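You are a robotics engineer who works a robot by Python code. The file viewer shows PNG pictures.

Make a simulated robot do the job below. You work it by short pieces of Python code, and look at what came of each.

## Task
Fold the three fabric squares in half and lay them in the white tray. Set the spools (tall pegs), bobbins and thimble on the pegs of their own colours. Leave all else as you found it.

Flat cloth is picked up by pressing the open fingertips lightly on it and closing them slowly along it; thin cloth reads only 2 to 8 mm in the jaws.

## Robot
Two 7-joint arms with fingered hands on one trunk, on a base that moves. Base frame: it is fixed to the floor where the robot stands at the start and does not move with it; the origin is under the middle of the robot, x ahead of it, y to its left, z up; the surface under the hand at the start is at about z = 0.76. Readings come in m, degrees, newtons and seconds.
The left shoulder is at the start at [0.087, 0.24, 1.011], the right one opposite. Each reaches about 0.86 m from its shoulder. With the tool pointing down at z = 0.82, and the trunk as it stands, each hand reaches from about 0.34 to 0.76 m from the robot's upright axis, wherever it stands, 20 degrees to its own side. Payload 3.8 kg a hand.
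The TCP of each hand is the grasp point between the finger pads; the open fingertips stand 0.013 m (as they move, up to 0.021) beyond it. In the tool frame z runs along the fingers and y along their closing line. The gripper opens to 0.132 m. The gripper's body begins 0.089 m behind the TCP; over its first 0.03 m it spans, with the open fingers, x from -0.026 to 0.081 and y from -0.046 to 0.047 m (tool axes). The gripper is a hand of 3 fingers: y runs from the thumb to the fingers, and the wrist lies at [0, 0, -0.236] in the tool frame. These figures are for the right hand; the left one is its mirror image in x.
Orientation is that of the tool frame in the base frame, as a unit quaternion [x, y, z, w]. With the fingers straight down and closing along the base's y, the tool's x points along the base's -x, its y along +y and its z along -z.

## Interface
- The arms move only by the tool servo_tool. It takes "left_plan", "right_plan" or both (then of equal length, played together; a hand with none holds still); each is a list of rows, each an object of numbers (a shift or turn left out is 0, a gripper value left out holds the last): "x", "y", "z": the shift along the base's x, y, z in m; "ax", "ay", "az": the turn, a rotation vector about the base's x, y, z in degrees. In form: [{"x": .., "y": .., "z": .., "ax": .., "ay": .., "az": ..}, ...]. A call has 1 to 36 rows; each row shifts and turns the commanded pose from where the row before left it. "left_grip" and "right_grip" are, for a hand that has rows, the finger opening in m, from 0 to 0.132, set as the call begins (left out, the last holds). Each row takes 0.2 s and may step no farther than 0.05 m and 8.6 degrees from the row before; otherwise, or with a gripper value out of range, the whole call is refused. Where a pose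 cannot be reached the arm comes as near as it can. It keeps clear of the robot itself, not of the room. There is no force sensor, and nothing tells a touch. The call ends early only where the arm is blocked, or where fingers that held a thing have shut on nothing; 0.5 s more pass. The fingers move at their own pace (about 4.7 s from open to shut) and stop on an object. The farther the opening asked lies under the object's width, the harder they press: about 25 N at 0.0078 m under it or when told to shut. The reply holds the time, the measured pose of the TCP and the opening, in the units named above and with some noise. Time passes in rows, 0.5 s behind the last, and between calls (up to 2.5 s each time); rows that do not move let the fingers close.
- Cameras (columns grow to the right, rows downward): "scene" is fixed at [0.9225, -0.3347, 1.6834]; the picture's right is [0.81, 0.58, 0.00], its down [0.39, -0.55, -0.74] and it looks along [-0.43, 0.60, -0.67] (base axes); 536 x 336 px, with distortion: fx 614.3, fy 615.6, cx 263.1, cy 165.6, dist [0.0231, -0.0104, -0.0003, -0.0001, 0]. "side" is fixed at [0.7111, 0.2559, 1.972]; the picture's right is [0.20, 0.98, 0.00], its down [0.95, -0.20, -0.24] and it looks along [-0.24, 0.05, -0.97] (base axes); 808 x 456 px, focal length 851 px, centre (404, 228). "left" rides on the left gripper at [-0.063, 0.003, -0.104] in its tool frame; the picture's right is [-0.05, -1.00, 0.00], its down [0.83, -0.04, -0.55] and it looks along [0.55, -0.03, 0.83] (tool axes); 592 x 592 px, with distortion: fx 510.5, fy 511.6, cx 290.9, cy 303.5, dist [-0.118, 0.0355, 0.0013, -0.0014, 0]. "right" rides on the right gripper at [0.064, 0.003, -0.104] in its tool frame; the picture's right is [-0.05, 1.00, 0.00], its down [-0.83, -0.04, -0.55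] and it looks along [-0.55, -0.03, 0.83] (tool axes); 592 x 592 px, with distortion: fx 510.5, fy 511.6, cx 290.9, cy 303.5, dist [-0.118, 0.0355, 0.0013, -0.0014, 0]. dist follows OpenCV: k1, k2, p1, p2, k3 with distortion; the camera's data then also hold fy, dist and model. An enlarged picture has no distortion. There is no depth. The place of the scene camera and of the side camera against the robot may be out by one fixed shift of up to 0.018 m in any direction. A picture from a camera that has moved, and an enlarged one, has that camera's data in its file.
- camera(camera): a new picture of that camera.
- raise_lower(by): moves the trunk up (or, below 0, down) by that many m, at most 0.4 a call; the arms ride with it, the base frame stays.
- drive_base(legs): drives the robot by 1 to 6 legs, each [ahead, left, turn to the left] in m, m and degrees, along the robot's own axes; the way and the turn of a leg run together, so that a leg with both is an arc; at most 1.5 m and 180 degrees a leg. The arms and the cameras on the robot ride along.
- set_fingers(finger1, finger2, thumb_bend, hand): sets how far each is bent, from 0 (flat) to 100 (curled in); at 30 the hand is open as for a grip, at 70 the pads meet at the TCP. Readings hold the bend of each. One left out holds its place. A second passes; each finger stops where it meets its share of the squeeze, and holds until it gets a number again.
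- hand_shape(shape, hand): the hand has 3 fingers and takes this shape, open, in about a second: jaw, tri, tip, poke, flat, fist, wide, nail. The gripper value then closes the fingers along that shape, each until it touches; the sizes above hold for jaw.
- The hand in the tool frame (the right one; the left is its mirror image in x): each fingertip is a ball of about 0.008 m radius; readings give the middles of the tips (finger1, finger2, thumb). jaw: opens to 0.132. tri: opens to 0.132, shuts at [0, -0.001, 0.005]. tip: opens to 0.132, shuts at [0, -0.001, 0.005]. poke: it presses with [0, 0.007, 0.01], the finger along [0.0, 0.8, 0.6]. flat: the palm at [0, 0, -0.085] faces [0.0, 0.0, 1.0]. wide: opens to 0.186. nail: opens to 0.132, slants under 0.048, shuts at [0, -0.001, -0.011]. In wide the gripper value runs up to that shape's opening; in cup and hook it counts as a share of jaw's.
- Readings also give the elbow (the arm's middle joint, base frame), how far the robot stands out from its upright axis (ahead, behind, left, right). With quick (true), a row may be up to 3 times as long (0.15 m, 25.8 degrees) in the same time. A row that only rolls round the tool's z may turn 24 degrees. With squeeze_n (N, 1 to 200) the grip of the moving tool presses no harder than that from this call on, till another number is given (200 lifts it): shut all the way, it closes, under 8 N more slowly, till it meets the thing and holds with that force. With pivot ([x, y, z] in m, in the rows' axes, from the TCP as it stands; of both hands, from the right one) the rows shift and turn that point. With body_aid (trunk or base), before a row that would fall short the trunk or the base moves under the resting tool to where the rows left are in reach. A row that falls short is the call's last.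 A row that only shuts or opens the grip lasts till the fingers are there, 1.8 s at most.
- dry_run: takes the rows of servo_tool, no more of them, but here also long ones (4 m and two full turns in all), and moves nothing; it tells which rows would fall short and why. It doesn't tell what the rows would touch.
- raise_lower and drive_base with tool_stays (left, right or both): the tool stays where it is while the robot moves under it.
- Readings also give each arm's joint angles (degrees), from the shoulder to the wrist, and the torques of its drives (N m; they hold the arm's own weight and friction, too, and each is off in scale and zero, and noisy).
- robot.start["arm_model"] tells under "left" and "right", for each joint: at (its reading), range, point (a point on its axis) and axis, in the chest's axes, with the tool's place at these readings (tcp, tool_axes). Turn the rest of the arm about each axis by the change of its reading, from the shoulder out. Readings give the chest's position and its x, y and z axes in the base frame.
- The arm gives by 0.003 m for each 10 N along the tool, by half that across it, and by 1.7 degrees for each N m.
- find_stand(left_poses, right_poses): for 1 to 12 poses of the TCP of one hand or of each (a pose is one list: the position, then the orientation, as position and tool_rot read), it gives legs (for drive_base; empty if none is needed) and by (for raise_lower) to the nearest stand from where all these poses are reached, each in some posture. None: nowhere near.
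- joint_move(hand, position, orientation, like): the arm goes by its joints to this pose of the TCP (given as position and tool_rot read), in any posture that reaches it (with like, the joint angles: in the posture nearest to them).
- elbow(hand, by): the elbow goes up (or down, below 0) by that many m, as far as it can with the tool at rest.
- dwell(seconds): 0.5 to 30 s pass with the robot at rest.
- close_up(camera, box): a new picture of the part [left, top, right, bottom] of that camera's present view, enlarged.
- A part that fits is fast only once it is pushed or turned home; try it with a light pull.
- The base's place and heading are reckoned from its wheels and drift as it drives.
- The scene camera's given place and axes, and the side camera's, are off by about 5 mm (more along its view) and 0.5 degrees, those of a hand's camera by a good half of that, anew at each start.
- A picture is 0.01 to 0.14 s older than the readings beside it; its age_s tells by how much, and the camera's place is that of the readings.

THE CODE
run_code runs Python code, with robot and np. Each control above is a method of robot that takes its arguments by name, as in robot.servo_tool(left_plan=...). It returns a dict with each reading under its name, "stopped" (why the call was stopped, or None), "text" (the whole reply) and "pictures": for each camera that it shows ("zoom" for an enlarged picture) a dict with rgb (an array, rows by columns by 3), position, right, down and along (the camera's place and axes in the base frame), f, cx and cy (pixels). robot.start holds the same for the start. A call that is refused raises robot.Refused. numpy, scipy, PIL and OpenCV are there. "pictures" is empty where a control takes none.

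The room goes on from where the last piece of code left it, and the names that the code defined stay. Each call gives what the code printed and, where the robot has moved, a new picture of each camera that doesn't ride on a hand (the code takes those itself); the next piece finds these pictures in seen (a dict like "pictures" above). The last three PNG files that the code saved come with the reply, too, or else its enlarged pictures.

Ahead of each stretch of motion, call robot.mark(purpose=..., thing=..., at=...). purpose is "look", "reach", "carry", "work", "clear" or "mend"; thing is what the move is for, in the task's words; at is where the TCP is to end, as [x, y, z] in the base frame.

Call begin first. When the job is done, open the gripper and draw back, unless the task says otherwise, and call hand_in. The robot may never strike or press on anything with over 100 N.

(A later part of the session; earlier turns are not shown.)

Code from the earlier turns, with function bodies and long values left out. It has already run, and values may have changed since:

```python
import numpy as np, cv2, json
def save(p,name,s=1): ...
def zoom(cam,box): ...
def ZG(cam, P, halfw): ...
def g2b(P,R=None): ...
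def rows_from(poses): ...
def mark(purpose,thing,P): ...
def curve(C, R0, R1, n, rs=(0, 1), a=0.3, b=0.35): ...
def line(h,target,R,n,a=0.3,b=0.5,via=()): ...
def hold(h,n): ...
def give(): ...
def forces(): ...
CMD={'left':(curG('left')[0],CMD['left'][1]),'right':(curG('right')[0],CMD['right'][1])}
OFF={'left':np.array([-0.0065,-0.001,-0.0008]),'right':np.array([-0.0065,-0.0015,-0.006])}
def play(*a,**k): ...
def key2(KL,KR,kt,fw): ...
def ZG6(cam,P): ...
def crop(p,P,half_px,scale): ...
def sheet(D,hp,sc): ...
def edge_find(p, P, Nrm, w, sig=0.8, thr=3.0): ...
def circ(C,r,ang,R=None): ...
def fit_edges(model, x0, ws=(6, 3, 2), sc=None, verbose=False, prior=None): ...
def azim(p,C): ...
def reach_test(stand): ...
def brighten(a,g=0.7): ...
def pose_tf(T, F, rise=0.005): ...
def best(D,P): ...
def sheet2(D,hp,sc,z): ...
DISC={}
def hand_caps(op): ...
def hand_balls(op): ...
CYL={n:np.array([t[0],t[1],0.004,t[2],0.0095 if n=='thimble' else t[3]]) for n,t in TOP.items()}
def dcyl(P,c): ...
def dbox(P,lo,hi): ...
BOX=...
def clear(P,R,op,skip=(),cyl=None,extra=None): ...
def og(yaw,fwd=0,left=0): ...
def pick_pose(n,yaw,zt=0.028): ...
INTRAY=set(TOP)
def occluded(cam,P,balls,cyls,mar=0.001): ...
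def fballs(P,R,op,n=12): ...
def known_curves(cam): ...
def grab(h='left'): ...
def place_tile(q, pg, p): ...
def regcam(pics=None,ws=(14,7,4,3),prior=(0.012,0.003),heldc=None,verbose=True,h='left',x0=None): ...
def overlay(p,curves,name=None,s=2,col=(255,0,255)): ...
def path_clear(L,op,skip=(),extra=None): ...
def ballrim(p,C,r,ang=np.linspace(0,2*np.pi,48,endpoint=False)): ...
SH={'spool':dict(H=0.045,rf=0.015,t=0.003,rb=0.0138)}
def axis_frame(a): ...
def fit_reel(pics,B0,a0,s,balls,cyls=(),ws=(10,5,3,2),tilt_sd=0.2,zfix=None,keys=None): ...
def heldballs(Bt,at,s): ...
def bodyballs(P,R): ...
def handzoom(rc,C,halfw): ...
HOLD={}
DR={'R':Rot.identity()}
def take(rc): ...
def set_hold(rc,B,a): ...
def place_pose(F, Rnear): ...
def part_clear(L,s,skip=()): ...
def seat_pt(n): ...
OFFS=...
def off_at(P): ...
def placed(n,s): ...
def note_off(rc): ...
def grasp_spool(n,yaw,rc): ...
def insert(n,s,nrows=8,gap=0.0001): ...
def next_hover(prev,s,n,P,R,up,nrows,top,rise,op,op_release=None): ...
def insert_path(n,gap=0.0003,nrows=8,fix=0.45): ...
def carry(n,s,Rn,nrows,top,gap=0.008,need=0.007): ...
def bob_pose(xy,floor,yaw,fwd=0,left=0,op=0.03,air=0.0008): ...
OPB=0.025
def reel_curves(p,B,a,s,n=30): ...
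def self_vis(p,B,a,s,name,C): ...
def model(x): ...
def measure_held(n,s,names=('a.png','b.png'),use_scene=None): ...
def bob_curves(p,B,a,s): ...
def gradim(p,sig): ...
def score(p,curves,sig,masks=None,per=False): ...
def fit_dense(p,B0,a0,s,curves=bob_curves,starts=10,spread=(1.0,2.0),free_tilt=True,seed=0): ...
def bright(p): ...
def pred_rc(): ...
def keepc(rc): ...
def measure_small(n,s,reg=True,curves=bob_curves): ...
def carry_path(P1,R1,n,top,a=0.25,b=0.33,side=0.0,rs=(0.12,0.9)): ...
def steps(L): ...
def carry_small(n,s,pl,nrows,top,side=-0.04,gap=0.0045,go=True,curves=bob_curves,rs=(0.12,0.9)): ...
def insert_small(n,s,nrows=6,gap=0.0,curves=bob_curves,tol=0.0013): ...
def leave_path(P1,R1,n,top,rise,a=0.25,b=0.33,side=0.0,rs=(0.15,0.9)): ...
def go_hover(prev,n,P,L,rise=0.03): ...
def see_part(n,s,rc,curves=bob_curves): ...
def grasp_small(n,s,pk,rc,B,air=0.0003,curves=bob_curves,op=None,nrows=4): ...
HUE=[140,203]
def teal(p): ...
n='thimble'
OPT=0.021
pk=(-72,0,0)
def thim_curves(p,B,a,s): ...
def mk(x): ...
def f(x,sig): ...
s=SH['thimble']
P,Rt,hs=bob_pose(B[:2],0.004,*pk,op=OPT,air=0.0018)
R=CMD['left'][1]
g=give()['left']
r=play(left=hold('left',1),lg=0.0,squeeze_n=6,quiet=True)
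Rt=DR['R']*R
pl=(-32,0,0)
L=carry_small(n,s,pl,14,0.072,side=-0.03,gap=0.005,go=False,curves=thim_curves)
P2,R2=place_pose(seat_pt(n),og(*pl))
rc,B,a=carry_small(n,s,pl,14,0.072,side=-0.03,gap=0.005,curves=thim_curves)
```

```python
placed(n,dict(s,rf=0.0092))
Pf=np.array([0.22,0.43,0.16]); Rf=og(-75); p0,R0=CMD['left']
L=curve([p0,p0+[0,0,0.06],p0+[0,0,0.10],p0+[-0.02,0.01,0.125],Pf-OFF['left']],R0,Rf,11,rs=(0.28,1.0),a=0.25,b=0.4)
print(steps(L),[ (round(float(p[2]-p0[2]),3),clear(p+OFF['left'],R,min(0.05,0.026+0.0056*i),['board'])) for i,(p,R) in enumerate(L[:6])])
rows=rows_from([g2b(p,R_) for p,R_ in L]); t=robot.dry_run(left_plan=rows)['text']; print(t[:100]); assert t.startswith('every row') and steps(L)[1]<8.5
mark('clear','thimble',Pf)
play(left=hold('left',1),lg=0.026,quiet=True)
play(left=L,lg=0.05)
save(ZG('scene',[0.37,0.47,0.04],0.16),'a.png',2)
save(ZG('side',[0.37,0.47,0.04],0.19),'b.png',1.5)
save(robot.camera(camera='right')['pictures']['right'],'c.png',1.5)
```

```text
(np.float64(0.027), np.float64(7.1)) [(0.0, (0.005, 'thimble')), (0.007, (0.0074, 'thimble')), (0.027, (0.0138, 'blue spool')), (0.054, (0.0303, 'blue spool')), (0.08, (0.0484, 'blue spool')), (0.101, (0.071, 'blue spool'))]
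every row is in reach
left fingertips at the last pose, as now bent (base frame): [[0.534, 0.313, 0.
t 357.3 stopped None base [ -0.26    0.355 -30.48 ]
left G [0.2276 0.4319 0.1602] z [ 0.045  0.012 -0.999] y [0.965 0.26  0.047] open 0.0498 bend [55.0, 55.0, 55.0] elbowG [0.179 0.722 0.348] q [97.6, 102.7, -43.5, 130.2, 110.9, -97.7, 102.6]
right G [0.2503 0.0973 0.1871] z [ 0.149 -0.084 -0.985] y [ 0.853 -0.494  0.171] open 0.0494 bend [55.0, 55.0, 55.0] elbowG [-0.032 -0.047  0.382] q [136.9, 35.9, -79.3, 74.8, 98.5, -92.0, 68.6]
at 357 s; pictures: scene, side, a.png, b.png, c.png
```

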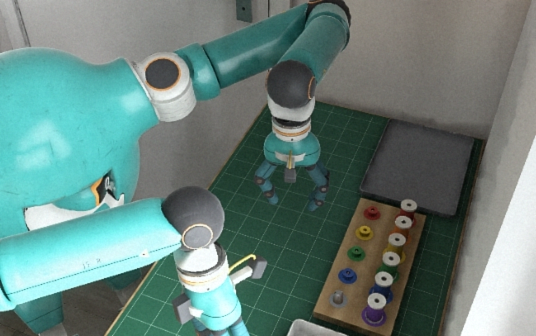

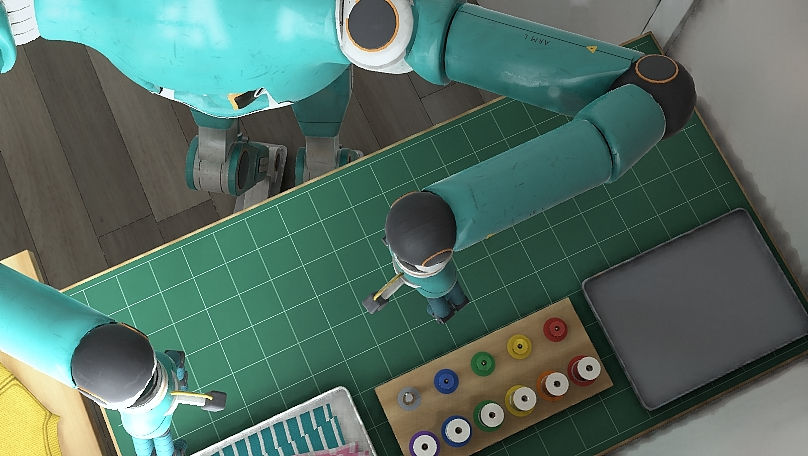

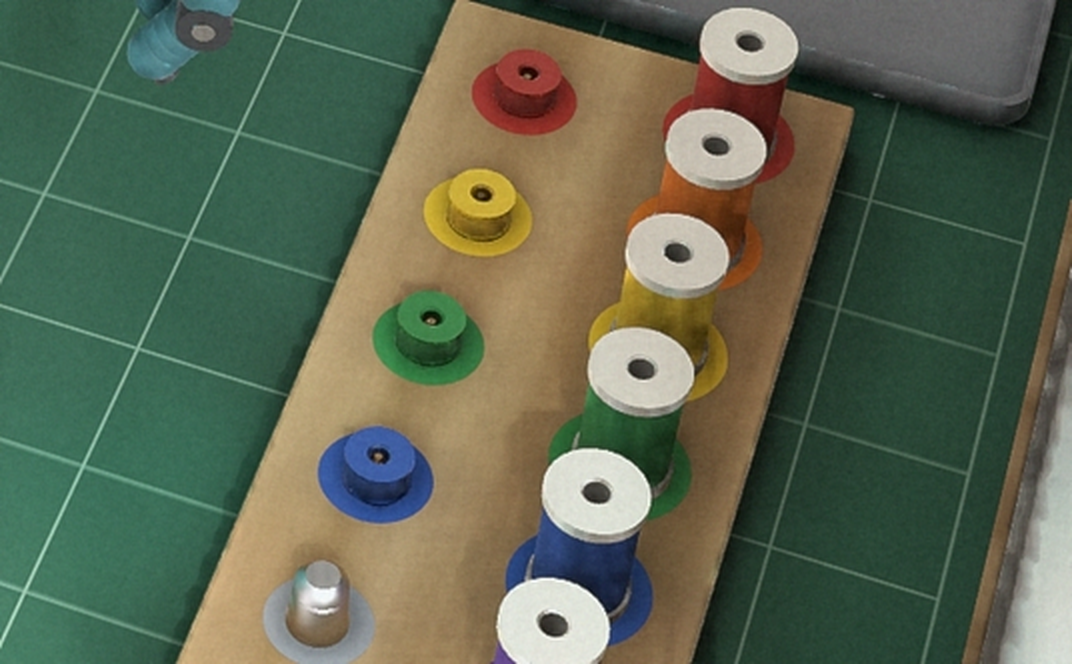

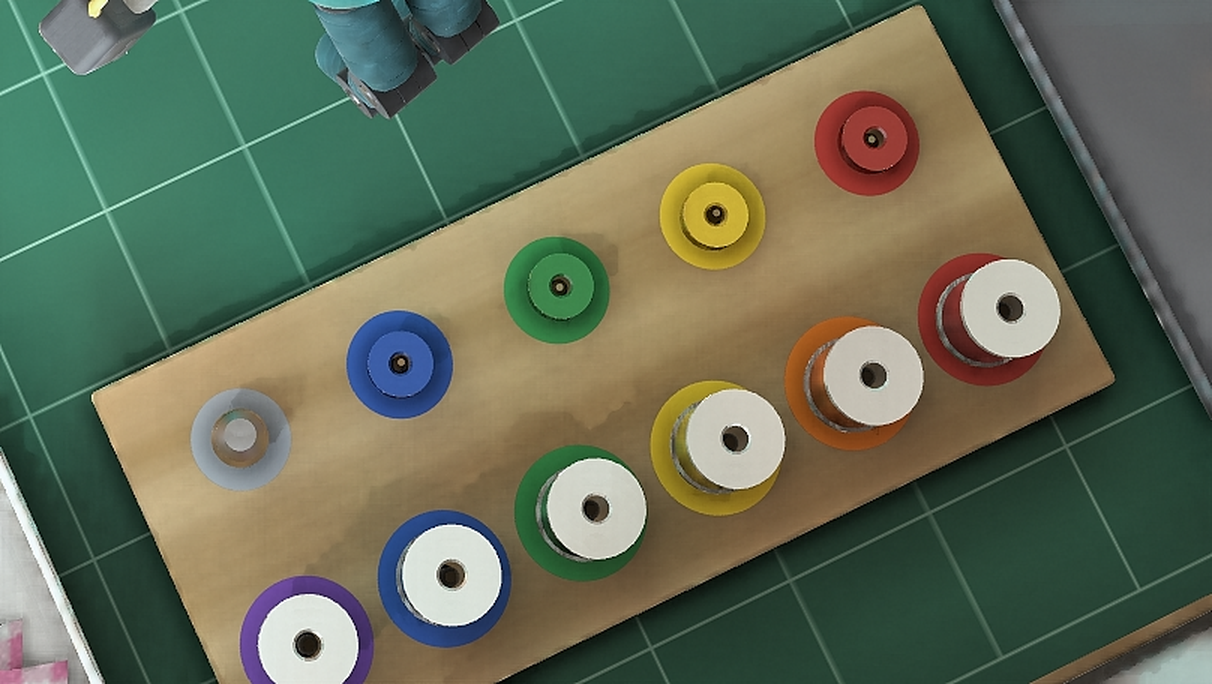

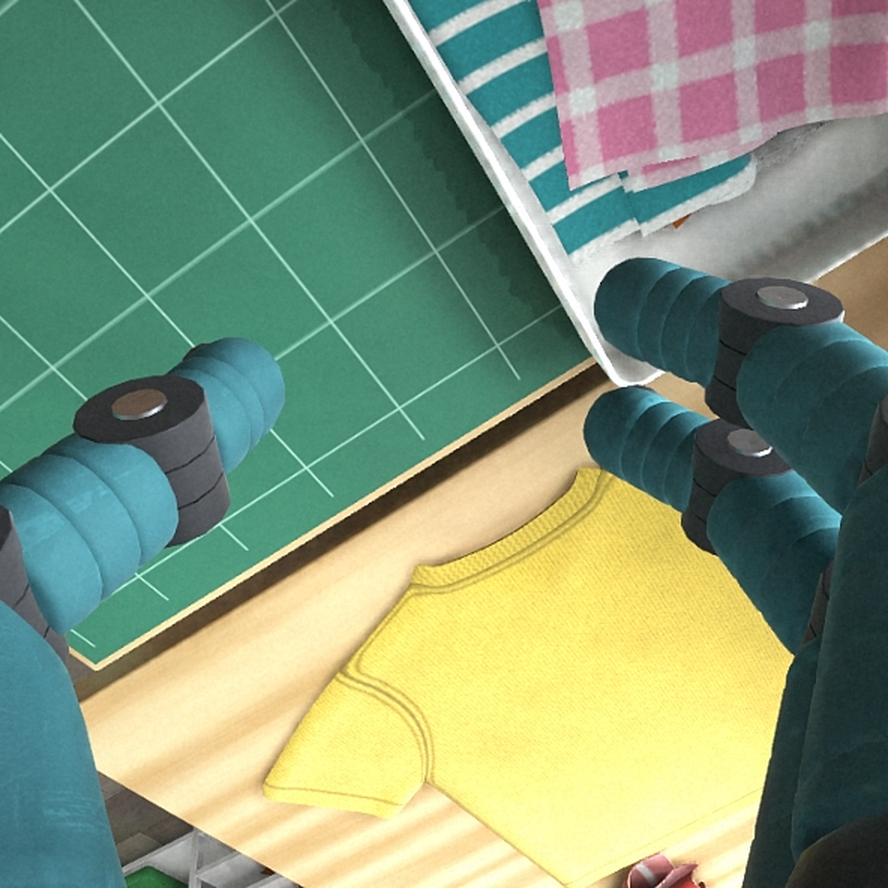

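```python
for k in DISC:
    s_=SH[k.split()[-1]]; r_=s_.get('rt',s_['rf']); T=seat_pt(k)+[0,0,s_['H']]; pp=[ZG6('scene',T),ZG6('side',T)]
    def model(x): return [(p,circ(x,r_,azim(p,x)+np.pi+np.linspace(-1.5,1.5,40)*(2 if (i==1 and k=='thimble') else 1))) for i,p in enumerate(pp)]
    x,med,nn,_=fit_edges(model,T,ws=(5,3,2)); print(k.ljust(14),'top - ideal mm',((x-T)*1000).round(1),round(med,2),nn)
save(zoom('side',[170,370,400,456]),'a.png',1.5)
save(zoom('right',[250,0,592,280]),'b.png',1.5)
```

```text
purple spool   top - ideal mm [-0.2 -0.4 -0.2] 0.09 69
blue spool     top - ideal mm [-0.5 -0.  -0.1] 0.08 80
green spool    top - ideal mm [ 0.4  0.5 -0.1] 0.07 80
yellow spool   top - ideal mm [-0.4  0.4 -0.1] 0.09 80
orange spool   top - ideal mm [ 0.5 -0.4 -0.1] 0.08 80
red spool      top - ideal mm [ 0.1 -0.5 -0.3] 0.06 80
thimble        top - ideal mm [-0.5 -0.1 -0.2] 0.08 77
blue bobbin    top - ideal mm [ 0.4 -0.4 -0.2] 0.08 75
green bobbin   top - ideal mm [-0.1  0.6 -0.3] 0.08 78
yellow bobbin  top - ideal mm [ 0.5 -0.7 -0.2] 0.07 75
red bobbin     top - ideal mm [ 0.2  0.7 -0.2] 0.09 78
at 357 s; pictures: a.png, b.png
```

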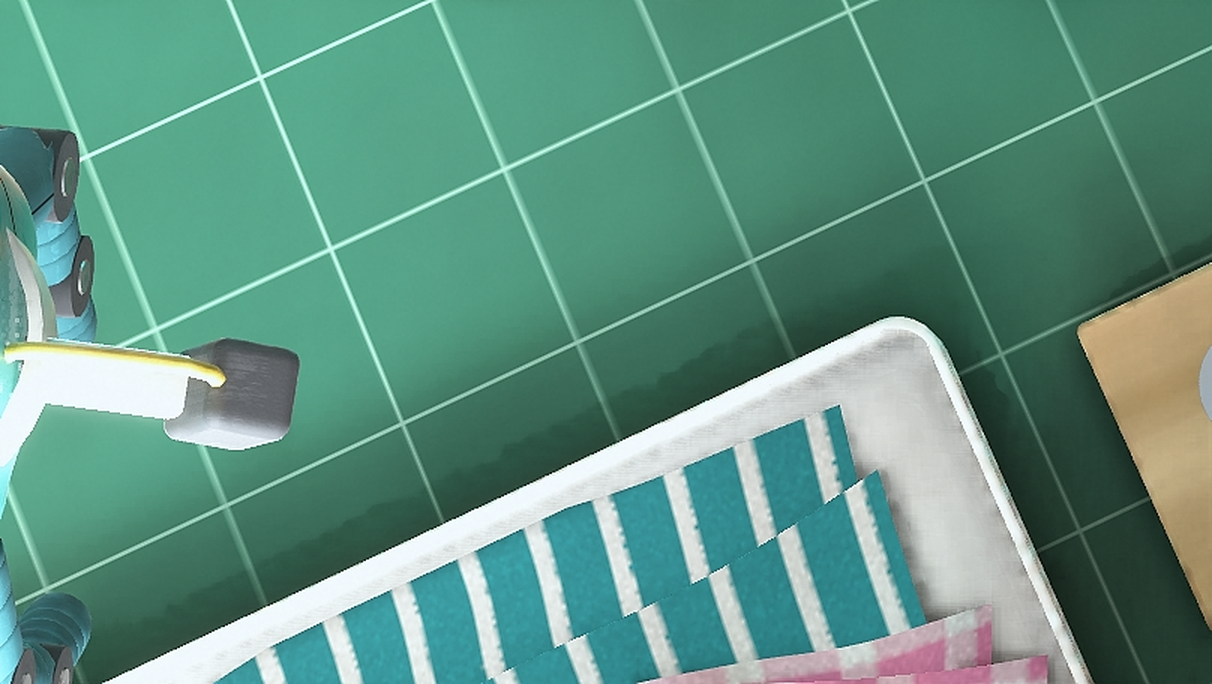

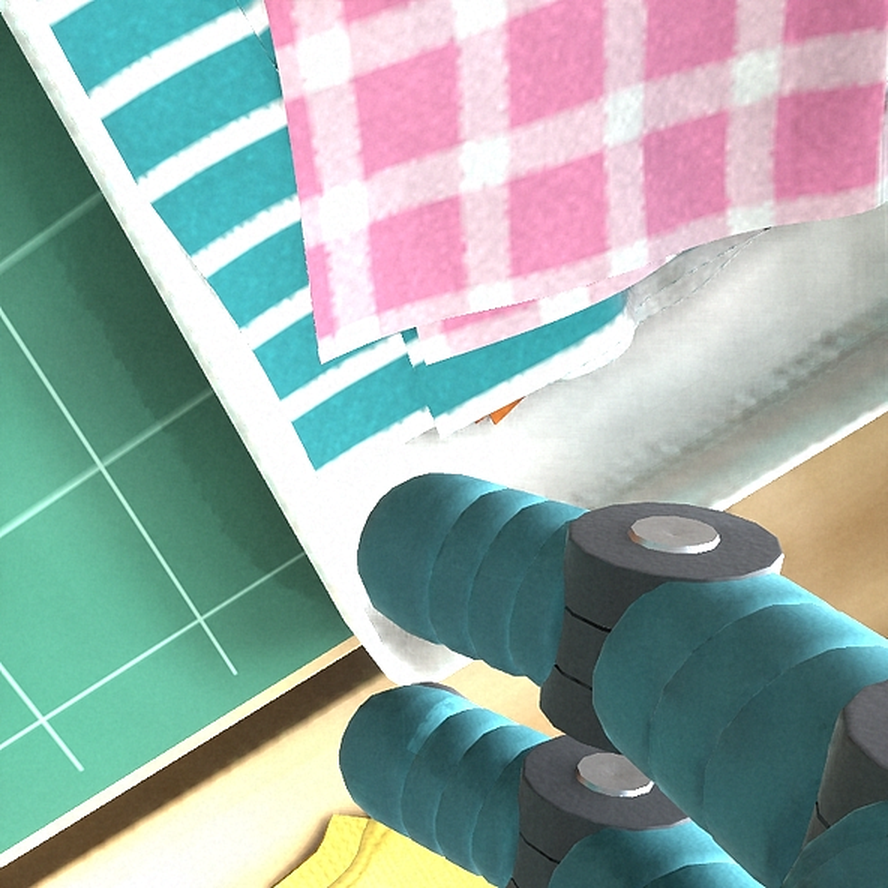

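Request:
hand_in()

```text
Handed in.
```

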